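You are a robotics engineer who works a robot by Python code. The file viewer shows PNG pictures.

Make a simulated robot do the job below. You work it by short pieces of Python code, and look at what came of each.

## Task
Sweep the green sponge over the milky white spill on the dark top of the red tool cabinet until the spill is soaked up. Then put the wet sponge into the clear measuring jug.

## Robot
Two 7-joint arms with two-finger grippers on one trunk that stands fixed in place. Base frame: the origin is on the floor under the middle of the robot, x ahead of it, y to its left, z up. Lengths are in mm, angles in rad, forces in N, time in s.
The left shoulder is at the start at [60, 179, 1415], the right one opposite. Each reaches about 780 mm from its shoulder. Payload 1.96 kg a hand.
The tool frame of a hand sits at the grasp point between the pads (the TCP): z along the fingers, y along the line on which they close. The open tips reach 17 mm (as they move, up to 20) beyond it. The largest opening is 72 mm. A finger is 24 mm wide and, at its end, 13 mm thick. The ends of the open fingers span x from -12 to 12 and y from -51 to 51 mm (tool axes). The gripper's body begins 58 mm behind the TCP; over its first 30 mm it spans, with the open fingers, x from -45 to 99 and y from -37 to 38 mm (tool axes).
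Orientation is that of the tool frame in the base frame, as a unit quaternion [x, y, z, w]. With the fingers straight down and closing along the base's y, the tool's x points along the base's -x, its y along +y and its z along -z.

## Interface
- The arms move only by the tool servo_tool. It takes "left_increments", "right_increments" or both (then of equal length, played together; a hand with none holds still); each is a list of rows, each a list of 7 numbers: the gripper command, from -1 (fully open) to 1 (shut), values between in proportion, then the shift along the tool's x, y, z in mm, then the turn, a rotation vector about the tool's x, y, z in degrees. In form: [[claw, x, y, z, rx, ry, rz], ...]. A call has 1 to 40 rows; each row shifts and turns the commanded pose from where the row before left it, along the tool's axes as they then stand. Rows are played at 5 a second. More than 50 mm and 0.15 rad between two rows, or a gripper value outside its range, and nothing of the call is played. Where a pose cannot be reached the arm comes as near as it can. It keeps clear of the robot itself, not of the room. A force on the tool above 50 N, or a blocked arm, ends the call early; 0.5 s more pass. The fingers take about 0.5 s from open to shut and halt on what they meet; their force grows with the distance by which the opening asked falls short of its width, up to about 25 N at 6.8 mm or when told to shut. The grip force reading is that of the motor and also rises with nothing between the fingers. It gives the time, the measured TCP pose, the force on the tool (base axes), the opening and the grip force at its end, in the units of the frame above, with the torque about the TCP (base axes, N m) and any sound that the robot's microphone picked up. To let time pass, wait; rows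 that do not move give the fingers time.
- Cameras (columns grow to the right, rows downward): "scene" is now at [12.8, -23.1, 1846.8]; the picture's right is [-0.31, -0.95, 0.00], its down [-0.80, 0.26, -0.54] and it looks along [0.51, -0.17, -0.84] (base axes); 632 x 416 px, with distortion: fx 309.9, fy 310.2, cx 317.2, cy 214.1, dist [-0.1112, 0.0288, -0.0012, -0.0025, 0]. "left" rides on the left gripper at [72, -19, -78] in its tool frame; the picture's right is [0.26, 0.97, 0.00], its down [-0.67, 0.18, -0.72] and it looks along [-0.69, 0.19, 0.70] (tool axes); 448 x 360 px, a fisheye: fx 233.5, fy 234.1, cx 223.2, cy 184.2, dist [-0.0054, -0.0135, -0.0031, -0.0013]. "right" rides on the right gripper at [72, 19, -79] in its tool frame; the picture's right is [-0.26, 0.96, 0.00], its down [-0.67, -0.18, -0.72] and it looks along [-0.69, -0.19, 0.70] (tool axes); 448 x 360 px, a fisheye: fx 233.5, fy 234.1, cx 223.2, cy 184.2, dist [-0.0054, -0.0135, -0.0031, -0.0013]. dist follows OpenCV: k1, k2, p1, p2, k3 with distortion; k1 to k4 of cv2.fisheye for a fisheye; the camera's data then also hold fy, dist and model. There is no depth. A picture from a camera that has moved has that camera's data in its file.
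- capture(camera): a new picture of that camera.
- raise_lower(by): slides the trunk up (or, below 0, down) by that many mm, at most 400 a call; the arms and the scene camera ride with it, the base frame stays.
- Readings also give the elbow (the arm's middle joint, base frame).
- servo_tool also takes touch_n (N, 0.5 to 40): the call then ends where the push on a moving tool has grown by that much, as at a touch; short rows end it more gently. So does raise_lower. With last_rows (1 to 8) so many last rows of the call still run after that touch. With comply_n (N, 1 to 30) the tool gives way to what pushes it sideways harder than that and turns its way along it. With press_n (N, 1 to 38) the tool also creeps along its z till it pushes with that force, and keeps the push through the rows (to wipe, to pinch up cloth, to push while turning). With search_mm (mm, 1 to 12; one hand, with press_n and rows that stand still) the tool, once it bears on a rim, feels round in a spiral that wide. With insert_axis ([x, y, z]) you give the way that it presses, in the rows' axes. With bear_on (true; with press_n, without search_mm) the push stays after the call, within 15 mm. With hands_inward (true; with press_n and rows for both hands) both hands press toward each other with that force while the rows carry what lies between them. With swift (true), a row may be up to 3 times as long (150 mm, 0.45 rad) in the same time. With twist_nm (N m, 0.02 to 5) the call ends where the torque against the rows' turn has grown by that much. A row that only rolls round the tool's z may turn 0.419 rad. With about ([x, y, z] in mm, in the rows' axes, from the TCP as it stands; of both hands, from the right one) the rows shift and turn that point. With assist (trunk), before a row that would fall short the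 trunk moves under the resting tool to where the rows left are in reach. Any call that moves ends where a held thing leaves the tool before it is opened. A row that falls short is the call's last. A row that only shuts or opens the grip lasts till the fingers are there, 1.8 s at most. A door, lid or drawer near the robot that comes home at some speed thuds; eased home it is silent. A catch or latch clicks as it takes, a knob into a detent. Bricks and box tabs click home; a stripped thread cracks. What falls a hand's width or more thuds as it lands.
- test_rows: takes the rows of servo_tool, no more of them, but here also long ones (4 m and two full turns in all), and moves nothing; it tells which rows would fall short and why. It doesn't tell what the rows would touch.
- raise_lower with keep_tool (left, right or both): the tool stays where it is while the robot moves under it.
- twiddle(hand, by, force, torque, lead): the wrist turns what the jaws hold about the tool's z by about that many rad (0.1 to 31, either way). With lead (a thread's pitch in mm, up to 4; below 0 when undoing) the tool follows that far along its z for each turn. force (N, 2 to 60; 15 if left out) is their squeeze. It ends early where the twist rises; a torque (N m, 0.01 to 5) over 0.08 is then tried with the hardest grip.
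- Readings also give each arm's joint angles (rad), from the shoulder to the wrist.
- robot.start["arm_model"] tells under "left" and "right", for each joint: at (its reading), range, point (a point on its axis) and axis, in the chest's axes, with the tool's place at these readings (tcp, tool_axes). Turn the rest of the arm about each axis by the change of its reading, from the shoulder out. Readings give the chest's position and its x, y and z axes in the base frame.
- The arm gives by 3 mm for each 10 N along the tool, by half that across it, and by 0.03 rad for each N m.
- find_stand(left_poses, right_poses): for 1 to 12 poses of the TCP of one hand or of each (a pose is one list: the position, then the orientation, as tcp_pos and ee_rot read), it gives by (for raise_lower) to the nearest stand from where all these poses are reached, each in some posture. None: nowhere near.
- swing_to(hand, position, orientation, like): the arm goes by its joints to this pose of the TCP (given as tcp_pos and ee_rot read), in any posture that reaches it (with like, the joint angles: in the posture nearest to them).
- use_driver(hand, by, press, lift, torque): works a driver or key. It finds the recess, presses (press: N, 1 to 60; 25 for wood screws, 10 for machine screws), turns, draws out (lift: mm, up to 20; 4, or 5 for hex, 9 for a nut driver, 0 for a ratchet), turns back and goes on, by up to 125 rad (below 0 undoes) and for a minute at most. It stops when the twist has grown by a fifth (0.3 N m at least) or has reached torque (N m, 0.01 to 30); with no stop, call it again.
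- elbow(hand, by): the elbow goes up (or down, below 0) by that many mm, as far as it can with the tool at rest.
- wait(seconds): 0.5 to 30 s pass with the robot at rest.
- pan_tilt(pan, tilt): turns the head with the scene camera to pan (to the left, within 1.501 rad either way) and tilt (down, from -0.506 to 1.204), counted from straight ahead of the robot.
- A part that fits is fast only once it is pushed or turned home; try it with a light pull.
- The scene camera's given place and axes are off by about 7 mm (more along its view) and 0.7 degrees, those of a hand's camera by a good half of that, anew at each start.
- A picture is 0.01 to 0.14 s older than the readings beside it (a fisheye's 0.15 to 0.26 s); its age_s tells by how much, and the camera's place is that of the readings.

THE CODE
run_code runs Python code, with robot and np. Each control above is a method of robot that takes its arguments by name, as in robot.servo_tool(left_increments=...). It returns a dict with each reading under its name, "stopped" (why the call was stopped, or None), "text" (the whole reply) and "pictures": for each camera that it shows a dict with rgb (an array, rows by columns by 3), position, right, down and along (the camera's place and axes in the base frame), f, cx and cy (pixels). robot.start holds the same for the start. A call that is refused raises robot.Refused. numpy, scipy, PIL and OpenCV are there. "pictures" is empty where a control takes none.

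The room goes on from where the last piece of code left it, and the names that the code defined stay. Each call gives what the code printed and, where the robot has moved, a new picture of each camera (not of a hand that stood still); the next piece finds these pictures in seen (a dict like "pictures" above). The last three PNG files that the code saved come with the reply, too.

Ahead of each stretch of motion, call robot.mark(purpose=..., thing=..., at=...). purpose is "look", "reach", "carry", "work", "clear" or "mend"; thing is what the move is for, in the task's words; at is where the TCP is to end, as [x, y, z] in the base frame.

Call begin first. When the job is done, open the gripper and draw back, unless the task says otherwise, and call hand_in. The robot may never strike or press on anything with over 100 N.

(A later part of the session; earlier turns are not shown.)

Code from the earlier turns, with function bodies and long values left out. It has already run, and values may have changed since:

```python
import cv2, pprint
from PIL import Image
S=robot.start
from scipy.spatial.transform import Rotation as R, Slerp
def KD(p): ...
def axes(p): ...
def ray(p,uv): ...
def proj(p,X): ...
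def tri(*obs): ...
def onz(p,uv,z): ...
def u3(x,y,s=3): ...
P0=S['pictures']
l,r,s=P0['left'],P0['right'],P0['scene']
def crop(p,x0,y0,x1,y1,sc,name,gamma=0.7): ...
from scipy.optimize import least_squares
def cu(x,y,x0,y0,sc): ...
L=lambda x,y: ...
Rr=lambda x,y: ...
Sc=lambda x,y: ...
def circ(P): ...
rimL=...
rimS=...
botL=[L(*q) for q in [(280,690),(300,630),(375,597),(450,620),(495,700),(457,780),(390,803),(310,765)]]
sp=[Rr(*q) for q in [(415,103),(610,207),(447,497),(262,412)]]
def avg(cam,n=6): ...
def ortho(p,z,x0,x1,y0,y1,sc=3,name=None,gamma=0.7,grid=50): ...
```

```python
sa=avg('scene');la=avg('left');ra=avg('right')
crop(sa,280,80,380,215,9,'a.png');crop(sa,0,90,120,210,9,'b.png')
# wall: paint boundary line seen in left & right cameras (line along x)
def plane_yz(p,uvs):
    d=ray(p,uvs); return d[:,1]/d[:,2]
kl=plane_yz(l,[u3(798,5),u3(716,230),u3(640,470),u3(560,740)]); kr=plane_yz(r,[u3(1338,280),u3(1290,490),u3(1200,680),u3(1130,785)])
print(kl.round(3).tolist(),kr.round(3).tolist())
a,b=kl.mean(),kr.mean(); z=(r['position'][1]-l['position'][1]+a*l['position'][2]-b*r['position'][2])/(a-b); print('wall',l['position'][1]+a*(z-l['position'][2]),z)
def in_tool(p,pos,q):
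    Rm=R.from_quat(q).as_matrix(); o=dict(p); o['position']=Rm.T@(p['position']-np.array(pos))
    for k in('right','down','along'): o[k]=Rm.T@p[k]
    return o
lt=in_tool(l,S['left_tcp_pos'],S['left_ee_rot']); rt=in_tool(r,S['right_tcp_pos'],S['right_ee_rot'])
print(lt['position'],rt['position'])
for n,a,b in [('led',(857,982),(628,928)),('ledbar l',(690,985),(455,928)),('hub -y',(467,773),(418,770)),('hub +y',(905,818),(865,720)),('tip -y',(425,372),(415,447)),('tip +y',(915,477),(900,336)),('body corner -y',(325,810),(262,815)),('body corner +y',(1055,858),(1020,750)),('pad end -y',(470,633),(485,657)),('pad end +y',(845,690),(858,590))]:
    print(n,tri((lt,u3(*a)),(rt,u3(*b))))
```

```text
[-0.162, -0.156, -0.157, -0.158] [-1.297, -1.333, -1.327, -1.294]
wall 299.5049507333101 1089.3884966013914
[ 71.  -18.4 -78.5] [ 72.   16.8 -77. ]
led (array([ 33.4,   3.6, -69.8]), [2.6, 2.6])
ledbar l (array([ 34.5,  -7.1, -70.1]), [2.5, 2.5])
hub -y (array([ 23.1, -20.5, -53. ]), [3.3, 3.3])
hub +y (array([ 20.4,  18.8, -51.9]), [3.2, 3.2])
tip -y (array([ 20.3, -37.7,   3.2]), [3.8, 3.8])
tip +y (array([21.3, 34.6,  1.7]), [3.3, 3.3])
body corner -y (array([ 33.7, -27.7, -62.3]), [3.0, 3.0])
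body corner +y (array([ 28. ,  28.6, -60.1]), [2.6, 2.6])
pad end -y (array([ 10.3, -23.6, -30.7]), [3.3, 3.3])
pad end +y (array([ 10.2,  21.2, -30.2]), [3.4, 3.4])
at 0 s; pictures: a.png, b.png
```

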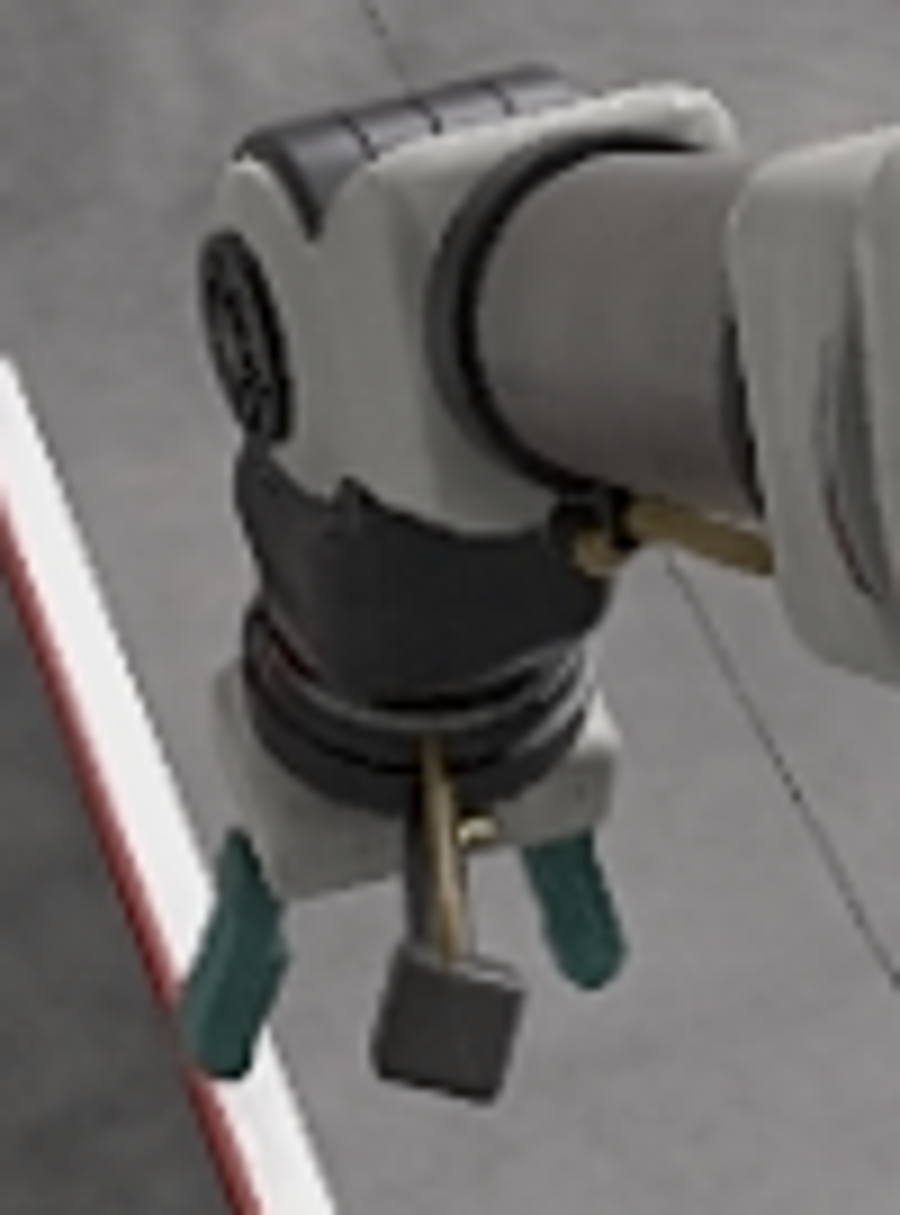

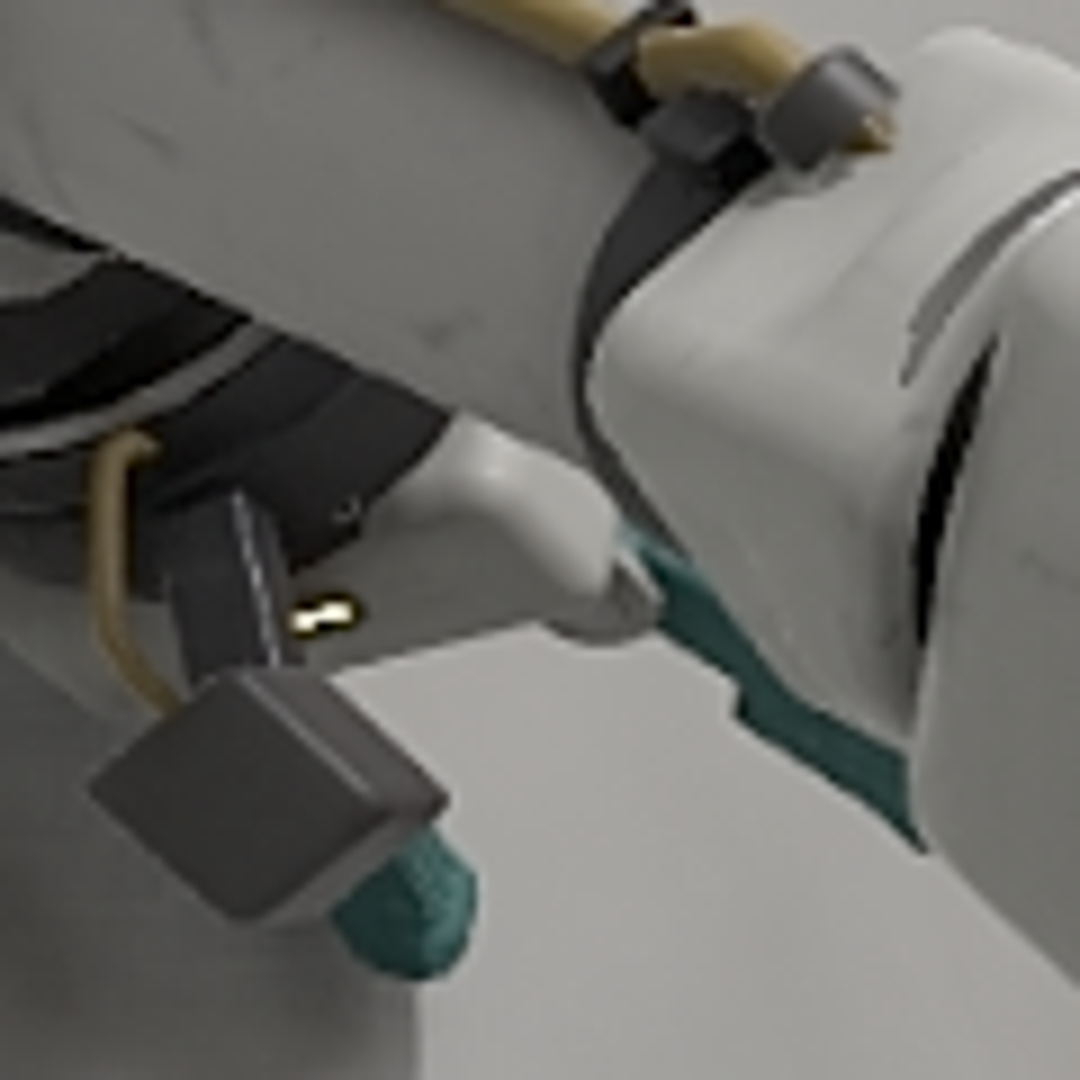

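```python
def onx(p,uv,x,pos):
    d=ray(p,uv); return np.array(pos)+d*(x-pos[0])/d[0]
for uv,x in [((895,520),9),((885,650),9),((853,555),-9),((845,690),-9),((915,477),8),((905,818),14),((467,773),14)]:
    print(uv,onx(lt,u3(*uv),x,(72,-21,-78)))
AM=S['arm_model']
def fk(h,q,chest):
    m=AM[h]; Rm=np.eye(3); t=np.zeros(3); pts=[]
    for i in range(7):
        a=np.array(m['axis'][i]);a=a/np.linalg.norm(a);p=np.array(m['point'][i]); pts.append(Rm@p+t)
        Ri=R.from_rotvec(a*(q[i]-m['at'][i])).as_matrix(); t=t+Rm@(p-Ri@p); Rm=Rm@Ri
    c=np.array(chest)
    return Rm@np.array(m['tcp'])+t+c, Rm@np.array(m['tool_axes']).T, np.array(pts)+c
def ik(h,q0,P,Rm,chest,n=30):
    q=np.array(q0,float); rg=np.array(AM[h]['range'])
    def f(x):
        p,rm,_=fk(h,x,chest); return np.r_[(p-P),200*R.from_matrix(rm@Rm.T).as_rotvec(),1.0*(x-q)]
    o=least_squares(f,np.clip(q,rg[:,0]+1e-3,rg[:,1]-1e-3),bounds=(rg[:,0],rg[:,1]),max_nfev=n); return o.x,np.linalg.norm(o.fun[:6])
R0=np.diag([-1.,1,-1])
def ori(yaw,tilt,roll=0): return R.from_euler('z',yaw,degrees=True).as_matrix()@R.from_euler('y',-tilt,degrees=True).as_matrix()@R0@R.from_euler('z',roll,degrees=True).as_matrix()
def rows_of(p0,r0,poses):
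    rows=[];p=np.array(p0,float);rm=r0
    for P,Rm,g in poses:
        rows.append([float(g),*map(float,rm.T@(np.array(P)-p)),*map(float,R.from_matrix(rm.T@Rm).as_rotvec(degrees=True))]); p=np.array(P,float);rm=Rm
    return rows
def cur(res,h='left'): return np.array(res[h+'_tcp_pos'],float),R.from_quat(res[h+'_ee_rot']).as_matrix()
print(ori(-32.5,35).round(2).tolist())
W=[((385,240,1505),(0,0,0),1415.8),((450,56,1240),(-32.5,35,0),1415.8),((450,56,1070),(-32.5,35,0),1245.8),((503,23,970),(-32.5,35,0),1245.8),((555,80,975),(0,35,0),1245.8),((555,190,970),(0,35,0),1245.8),((590,110,970),(0,35,0),1245.8),((590,90,1120),(0,35,0),1245.8)]
for sg in (1,-1):
    WW=W+[((680,-20,1210),(-18,38,sg*180),1245.8),((708,-32,1085),(-18,38,sg*180),1245.8)]
    q=np.array(S['left_joint angles'])
    for a,b in zip(WW[:-1],WW[1:]):
        for t in np.linspace(0,1,11)[1:]:
            P=np.array(a[0])*(1-t)+np.array(b[0])*t; o=np.array(a[1])*(1-t)+np.array(b[1])*t; c=[1,-.6,a[2]*(1-t)+b[2]*t]
            q,e=ik('left',q,P,ori(*o),c)
        pts=fk('left',q,c)[2]; print(b,q.round(2).tolist(),round(e,1),pts[3],pts[5])
p,rm=cur(S)
t=robot.test_rows(left_increments=rows_of(p,rm,[((450,56,1240),ori(-32.5,35),-1),((503,23,970),ori(-32.5,35),-1)]))
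print({k:v for k,v in t.items() if k!='pictures'})
```

```text
(895, 520) [ 9.  34.1  2.6]
(885, 650) [  9.   25.6 -24.9]
(853, 555) [-9.  36.9 12.2]
(845, 690) [ -9.   29.5 -19.2]
(915, 477) [ 8.  43.1 17.9]
(905, 818) [ 14.   20.  -51.5]
(467, 773) [ 14.  -23.9 -51.4]
[[-0.69, 0.54, 0.48], [0.44, 0.84, -0.31], [-0.57, 0.0, -0.82]]
((450, 56, 1240), (-32.5, 35, 0), 1415.8) [-1.4, 1.09, -1.32, 2.29, -1.11, -1.04, 1.46] 0.0 [ 133.5  -55.6 1533.9] [ 359.  114. 1394.]
((450, 56, 1070), (-32.5, 35, 0), 1245.8) [-1.4, 1.09, -1.32, 2.29, -1.11, -1.04, 1.46] 0.0 [ 133.5  -55.6 1363.9] [ 359.  114. 1224.]
((503, 23, 970), (-32.5, 35, 0), 1245.8) [-1.2, 1.34, -1.05, 1.95, -0.87, -0.94, 1.46] 0.0 [ 184.3  -59.4 1290.3] [ 412.   81. 1124.]
((555, 80, 975), (0, 35, 0), 1245.8) [-1.07, 1.3, -1.0, 1.8, -1.07, -0.55, 2.03] 0.0 [ 212.2  -40.  1301.1] [ 447.1   80.  1129. ]
((555, 190, 970), (0, 35, 0), 1245.8) [-0.86, 1.38, -1.07, 1.85, -0.92, -0.78, 1.77] 0.0 [ 256.5   -6.1 1280.2] [ 447.1  190.  1124. ]
((590, 110, 970), (0, 35, 0), 1245.8) [-0.93, 1.37, -1.02, 1.66, -1.12, -0.59, 2.06] 0.0 [ 243.1  -18.8 1283.5] [ 482.1  110.  1124. ]
((590, 90, 1120), (0, 35, 0), 1245.8) [-1.1, 1.11, -1.29, 1.73, -1.59, -0.75, 2.42] 0.0 [ 201.2  -25.7 1357. ] [ 482.1   90.  1274. ]
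((680, -20, 1210), (-18, 38, 180), 1245.8) [-0.8, 1.11, -1.15, 0.98, -1.89, -0.91, -0.49] 0.0 [ 255.1   23.3 1354.3] [ 569.9   15.8 1358.1]
((708, -32, 1085), (-18, 38, 180), 1245.8) [-0.67, 1.38, -1.05, 0.77, -1.81, -0.75, -0.46] 0.0 [ 288.1   35.2 1280.4] [ 597.9    3.8 1233.1]
((450, 56, 1240), (-32.5, 35, 0), 1415.8) [-1.4, 1.09, -1.32, 2.29, -1.11, -1.04, 1.46] 0.0 [ 133.5  -55.6 1533.9] [ 359.  114. 1394.]
((450, 56, 1070), (-32.5, 35, 0), 1245.8) [-1.4, 1.09, -1.32, 2.29, -1.11, -1.04, 1.46] 0.0 [ 133.5  -55.6 1363.9] [ 359.  114. 1224.]
((503, 23, 970), (-32.5, 35, 0), 1245.8) [-1.2, 1.34, -1.05, 1.95, -0.87, -0.94, 1.46] 0.0 [ 184.3  -59.4 1290.3] [ 412.   81. 1124.]
((555, 80, 975), (0, 35, 0), 1245.8) [-1.07, 1.3, -1.0, 1.8, -1.07, -0.55, 2.03] 0.0 [ 212.2  -40.  1301.1] [ 447.1   80.  1129. ]
((555, 190, 970), (0, 35, 0), 1245.8) [-0.86, 1.38, -1.07, 1.85, -0.92, -0.78, 1.77] 0.0 [ 256.5   -6.1 1280.2] [ 447.1  190.  1124. ]
((590, 110, 970), (0, 35, 0), 1245.8) [-0.93, 1.37, -1.02, 1.66, -1.12, -0.59, 2.06] 0.0 [ 243.1  -18.8 1283.5] [ 482.1  110.  1124. ]
((590, 90, 1120), (0, 35, 0), 1245.8) [-1.1, 1.11, -1.29, 1.73, -1.59, -0.75, 2.42] 0.0 [ 201.2  -25.7 1357. ] [ 482.1   90.  1274. ]
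((680, -20, 1210), (-18, 38, -180), 1245.8) [-0.43, 0.85, -0.24, 0.98, 0.28, 0.67, 3.0] 0.0 [ 267.    91.6 1399. ] [ 569.9   15.7 1358.2]
((708, -32, 1085), (-18, 38, -180), 1245.8) [-0.4, 1.19, -0.22, 0.77, 0.31, 0.54, 3.0] 0.0 [ 304.3   82.4 1315.4] [ 597.9    3.7 1233.2]
{'stopped': None, 'text': 'every row is in reach', 'every row is in reach': ''}
at 0 s; pictures: scene
```

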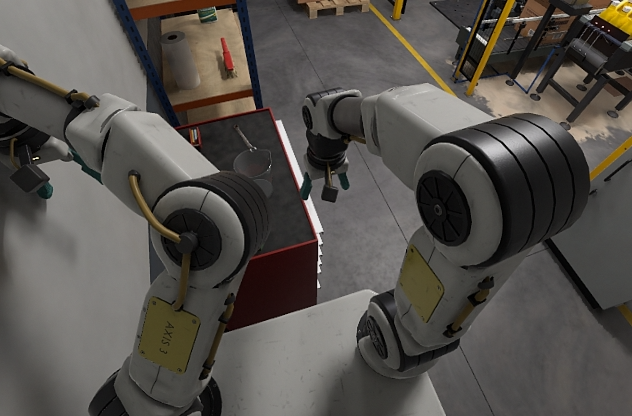

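```python
from scipy.interpolate import PchipInterpolator, CubicSpline
ALPHA=36
def ease(n,ramp=0.3):
    t=np.linspace(0,1,2001); v=np.minimum(1,np.minimum(t,1-t)/ramp); v=0.5-0.5*np.cos(np.pi*v)+0.08; s=np.r_[0,np.cumsum((v[1:]+v[:-1])/2)]; s/=s[-1]
    return np.interp(np.arange(1,n+1)/n,t,s)
def path(W,n,g,ramp=0.3):
    W=np.array(W,float); d=np.diff(W,axis=0); sl=np.sqrt((d[:,:3]**2).sum(1)+((d[:,3:]*4)**2).sum(1)); k=np.r_[0,np.cumsum(sl)]/sl.sum()
    X=PchipInterpolator(k,W)(ease(n,ramp)); return [(x[:3],ori(*x[3:]),g) for x in X]
def show(o):
    print('stopped',o['stopped'],'t',o['time'])
    for k in ('left_tcp_pos','left_ee_rot','left_wrist_force','left_torque','left_gripper_width','left_grasp_force','left_joint angles','left_elbow','right_tcp_pos','chest position'): print(' ',k,o.get(k))
def mx(rows): a=np.array(rows); return np.linalg.norm(a[:,1:4],axis=1).max(),np.linalg.norm(a[:,4:],axis=1).max()
p,rm=cur(S)
rows=rows_of(p,rm,path([[*p,0,0,0],[462,49,1230,-32.5,ALPHA,0]],13,-1)); print(mx(rows))
t=robot.test_rows(left_increments=rows); print(t['text'])
if 'every row' in t['text']:
    robot.mark(purpose='reach',thing='green sponge',at=[462,49,1230])
    o=robot.servo_tool(left_increments=rows); print(o['text'])
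    P1={c:avg(c,4) for c in('scene','left','right')}; O1=o
```

```text
(np.float64(36.556611183544284), np.float64(5.1652475531127875))
every row is in reach
time: 3.7
left_tcp_pos: [462.2, 49.9, 1231.3]
left_ee_rot: [0.264, 0.913, -0.086, 0.297]
left_wrist_force: [0.2, -0.1, 0.5]
left_torque: [0.04, 0.0, -0.01]
left_gripper_width: 71.9
left_grasp_force: 0.0
left_joint angles: [-1.351, 1.04, -1.251, 2.253, -1.079, -0.976, 1.412]
left_elbow: [143.5, -48.9, 1541.6]
right_tcp_pos: [371.9, -158.2, 1346.0]
right_ee_rot: [0.0, 1.0, 0.001, 0.001]
right_wrist_force: [0.3, -0.3, 0.0]
right_torque: [-0.01, -0.01, 0.03]
right_gripper_width: 71.9
right_grasp_force: 0.1
right_joint angles: [-0.016, -0.009, 0.052, 2.183, 0.0, 0.965, 0.068]
right_elbow: [92.5, -175.5, 1686.6]
left joints allow a turn about the tool's z of: [1.047, -5.76]
trunk travel left (down, up): [-960.0, 30.0]
chest position: [1.6, -1.2, 1414.0]
chest axes: [[1.0, 0.0, -0.0013], [0.0, 1.0, 0.0006], [0.0013, -0.0006, 1.0]]
head pan, tilt: [-0.312, 1.002]
at 4 s; pictures: scene, left
```

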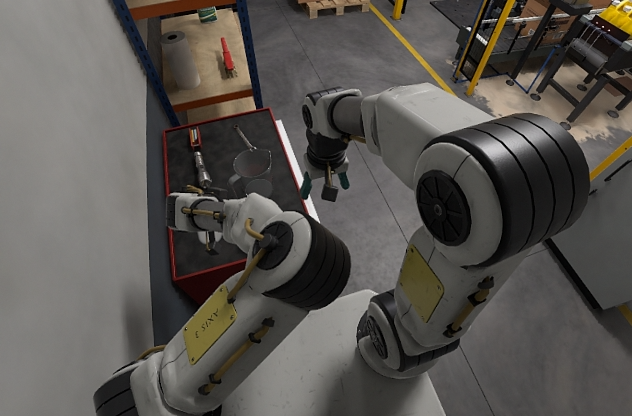

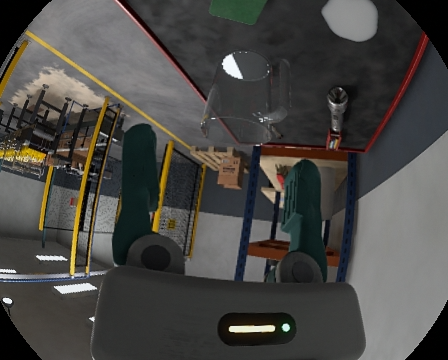

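```python
robot.mark(purpose='reach',thing='green sponge',at=[462,49,1060])
o=robot.raise_lower(by=-170); show(o)
P2={c:avg(c,4) for c in('scene','left','right')}; O2=o
crop(P1['left'],170,0,448,170,6,'a.png');crop(P2['left'],100,0,448,260,5,'b.png');crop(P2['right'],200,0,448,280,5,'c.png')
```

```text
stopped None t 6.3
  left_tcp_pos [461.1, 50.5, 1060.4]
  left_ee_rot [0.265, 0.913, -0.087, 0.297]
  left_wrist_force [0.9, 0.1, 0.1]
  left_torque [-0.01, -0.02, 0.04]
  left_gripper_width 71.9
  left_grasp_force 0.2
  left_joint angles [-1.356, 1.051, -1.257, 2.253, -1.077, -0.984, 1.419]
  left_elbow [144.8, -46.2, 1369.5]
  right_tcp_pos [370.9, -158.0, 1175.9]
  chest position [0.6, 0.1, 1244.4]
at 6 s; pictures: scene, right, left, a.png, b.png, c.png
```

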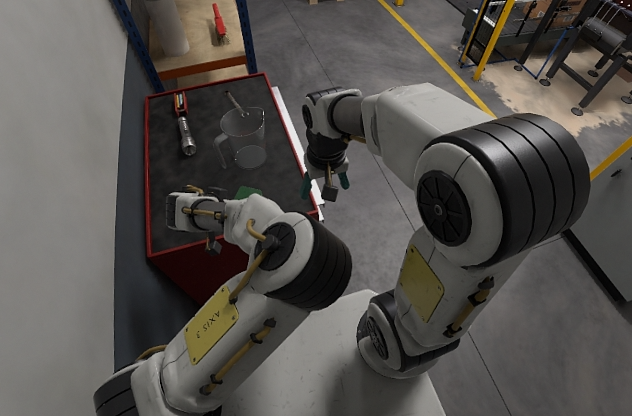

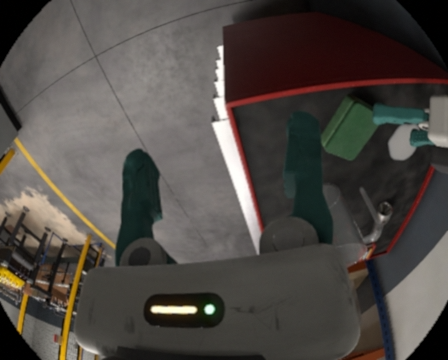

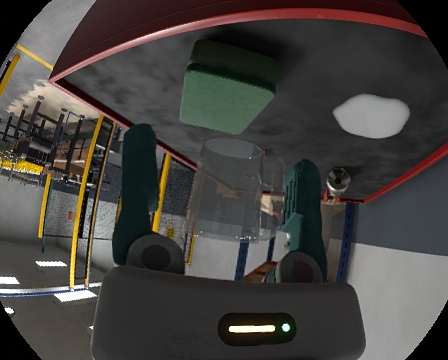

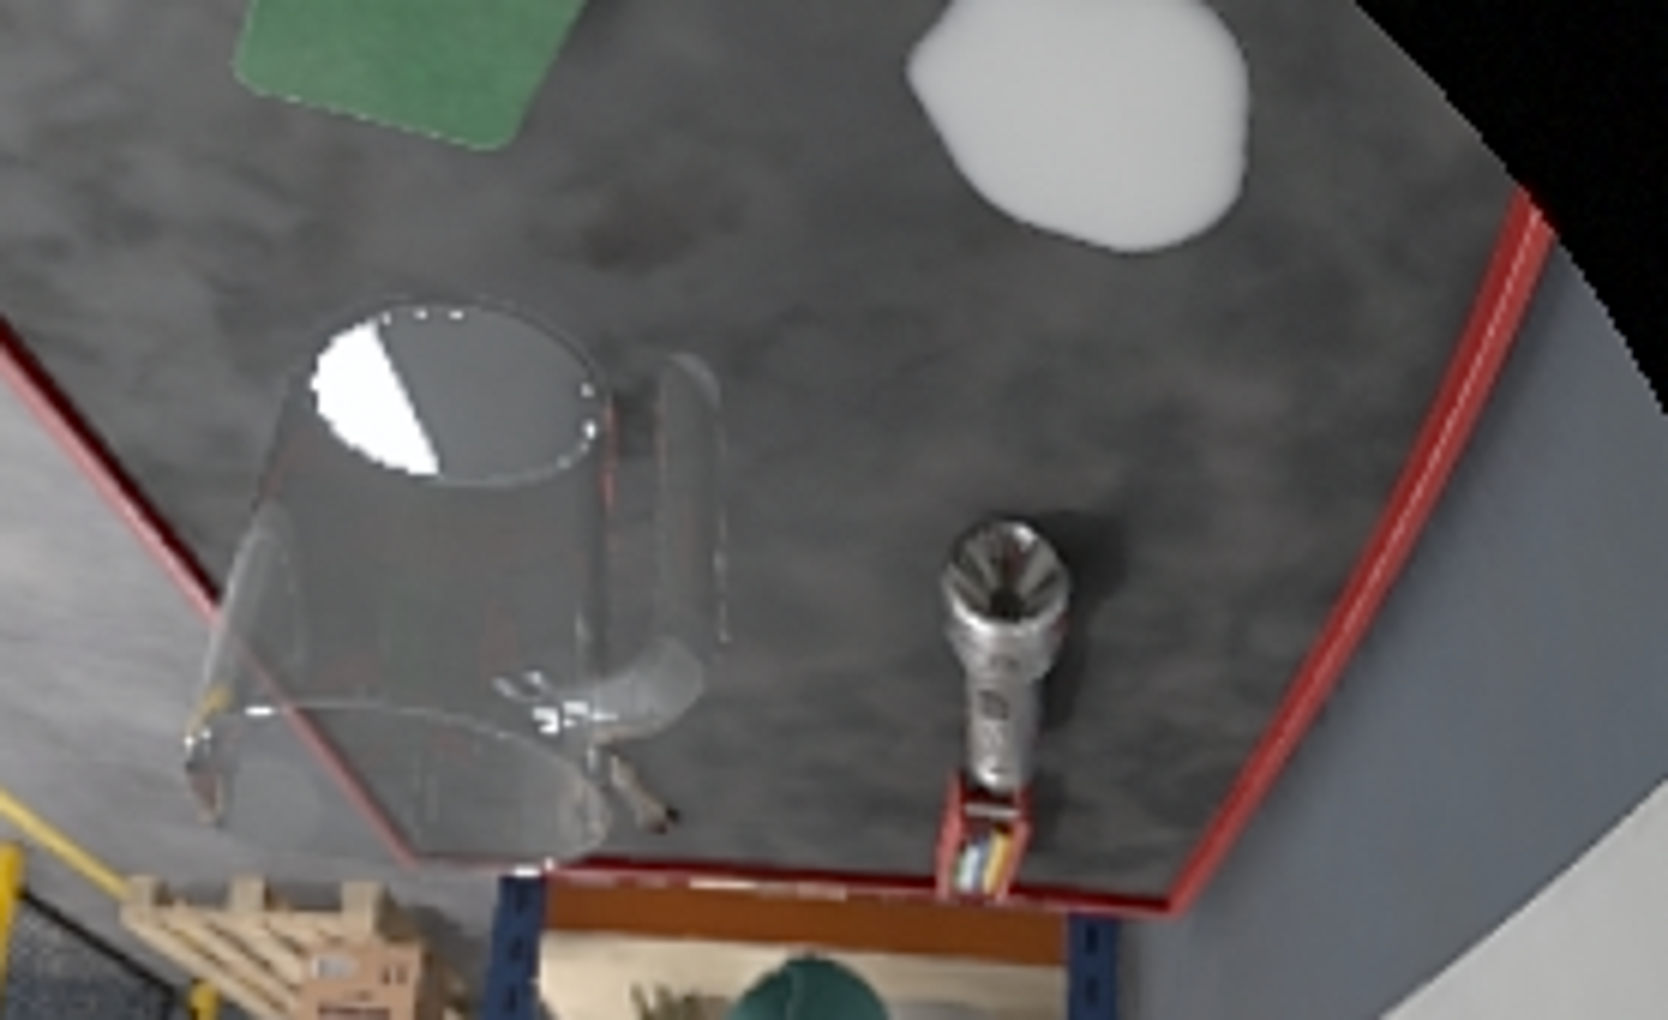

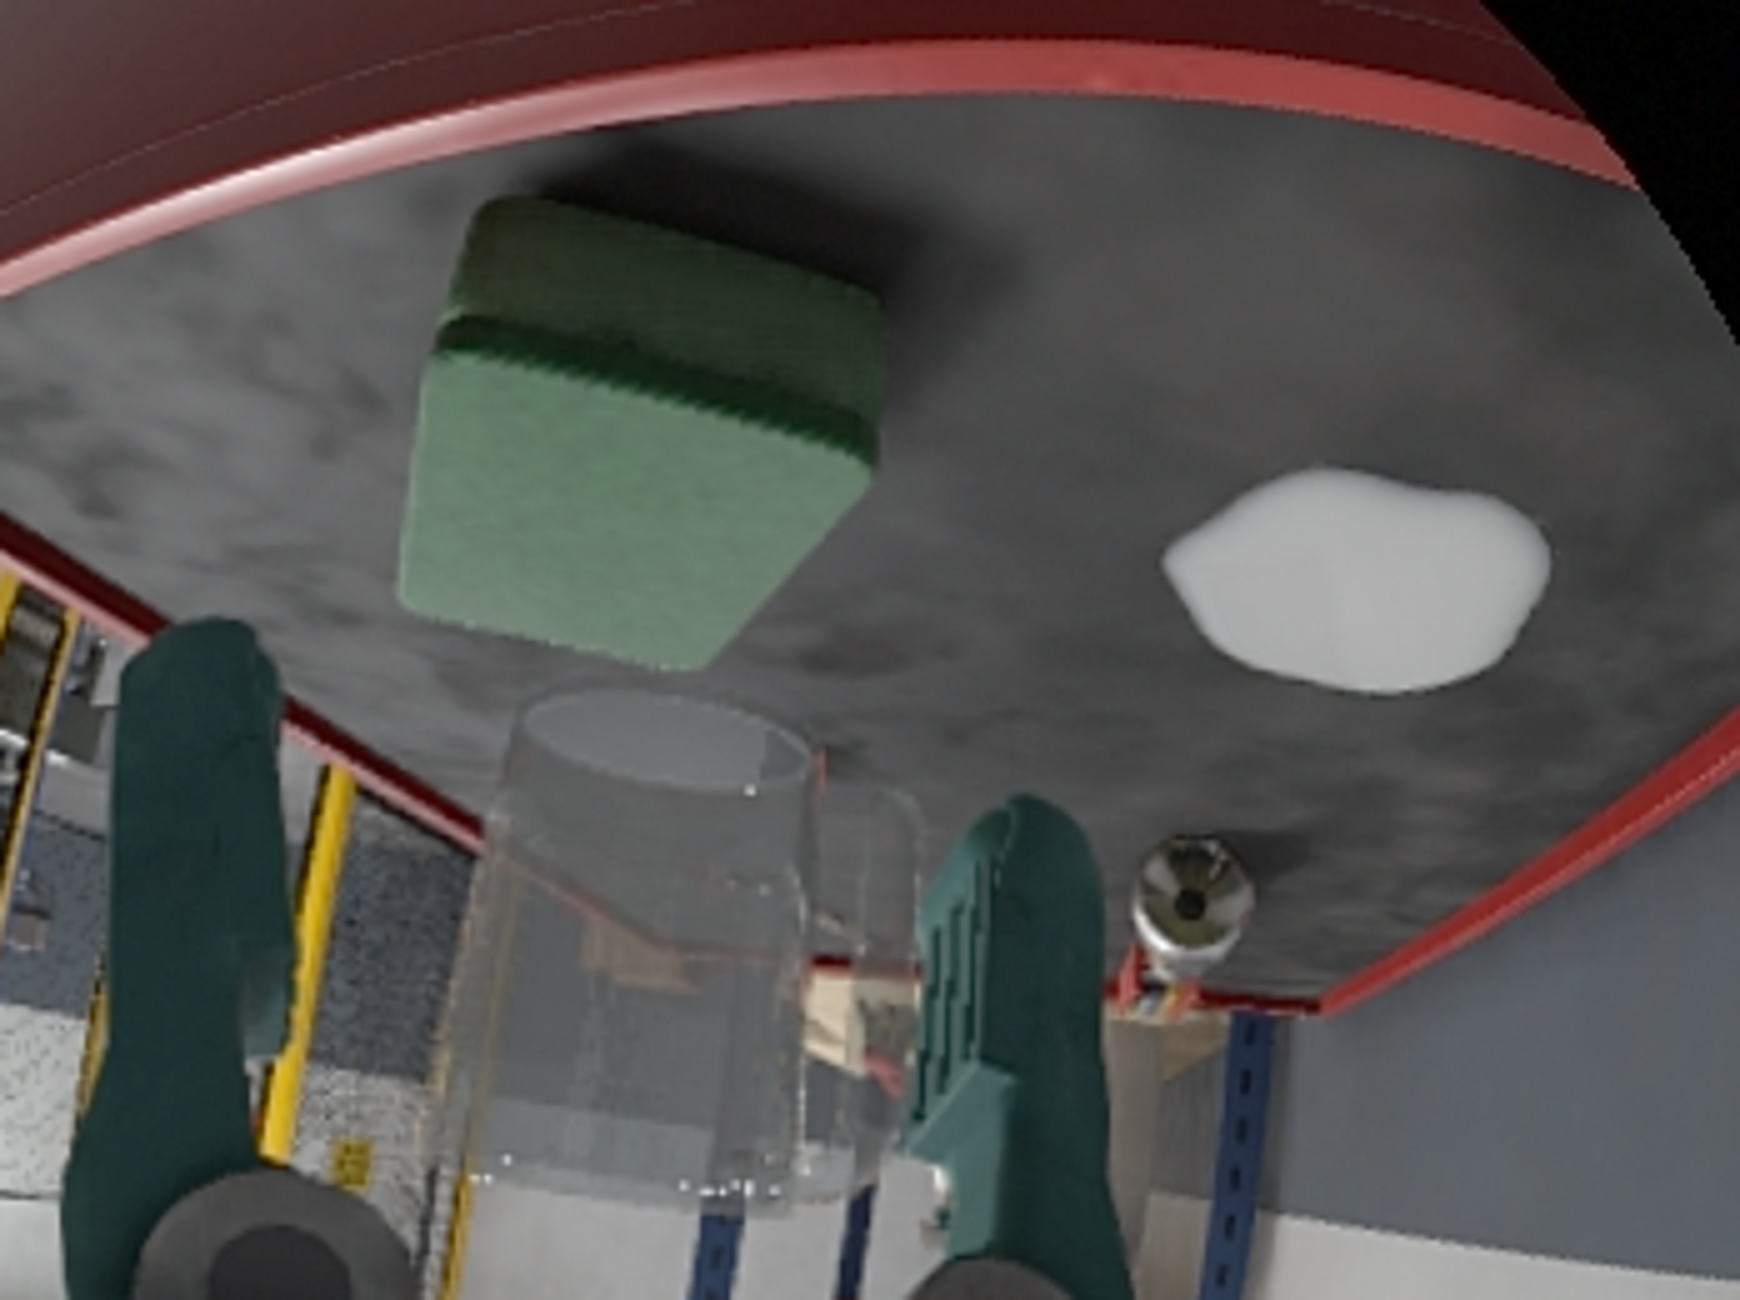

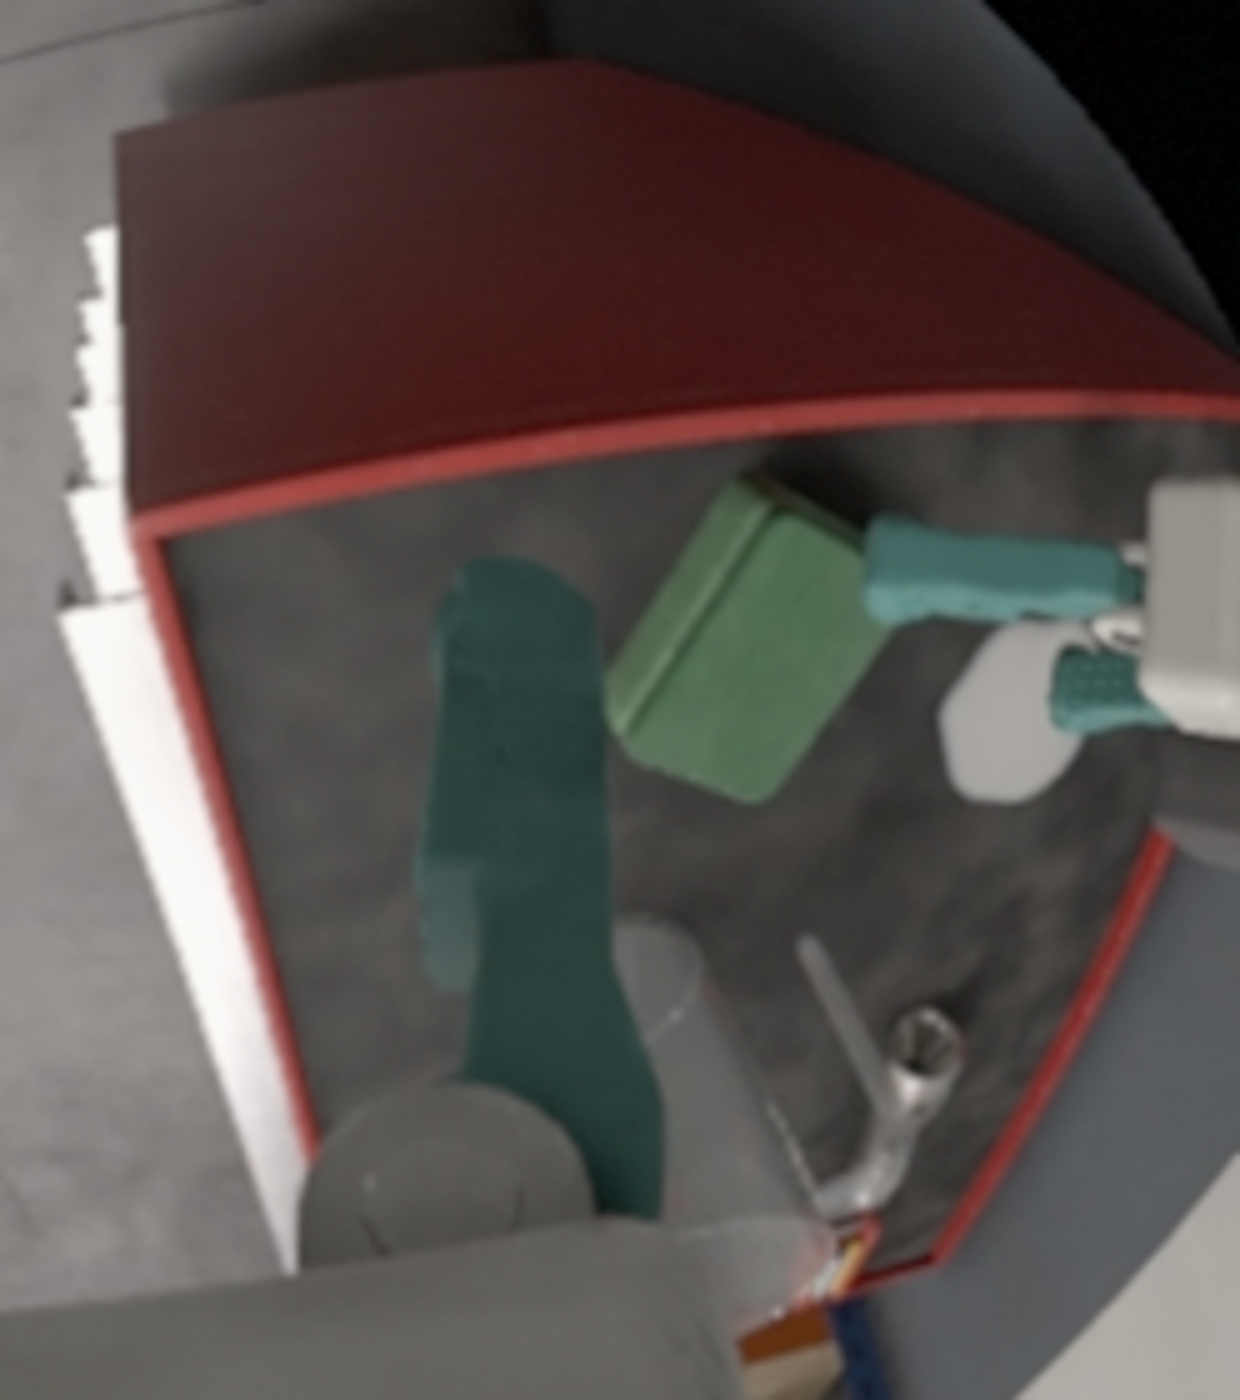

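```python
crop(P2['scene'],135,60,335,270,6,'a.png');crop(P2['scene'],205,95,285,205,12,'b.png');crop(P2['left'],30,50,110,110,10,'c.png')
```

```text
at 6 s; pictures: a.png, b.png, c.png
```

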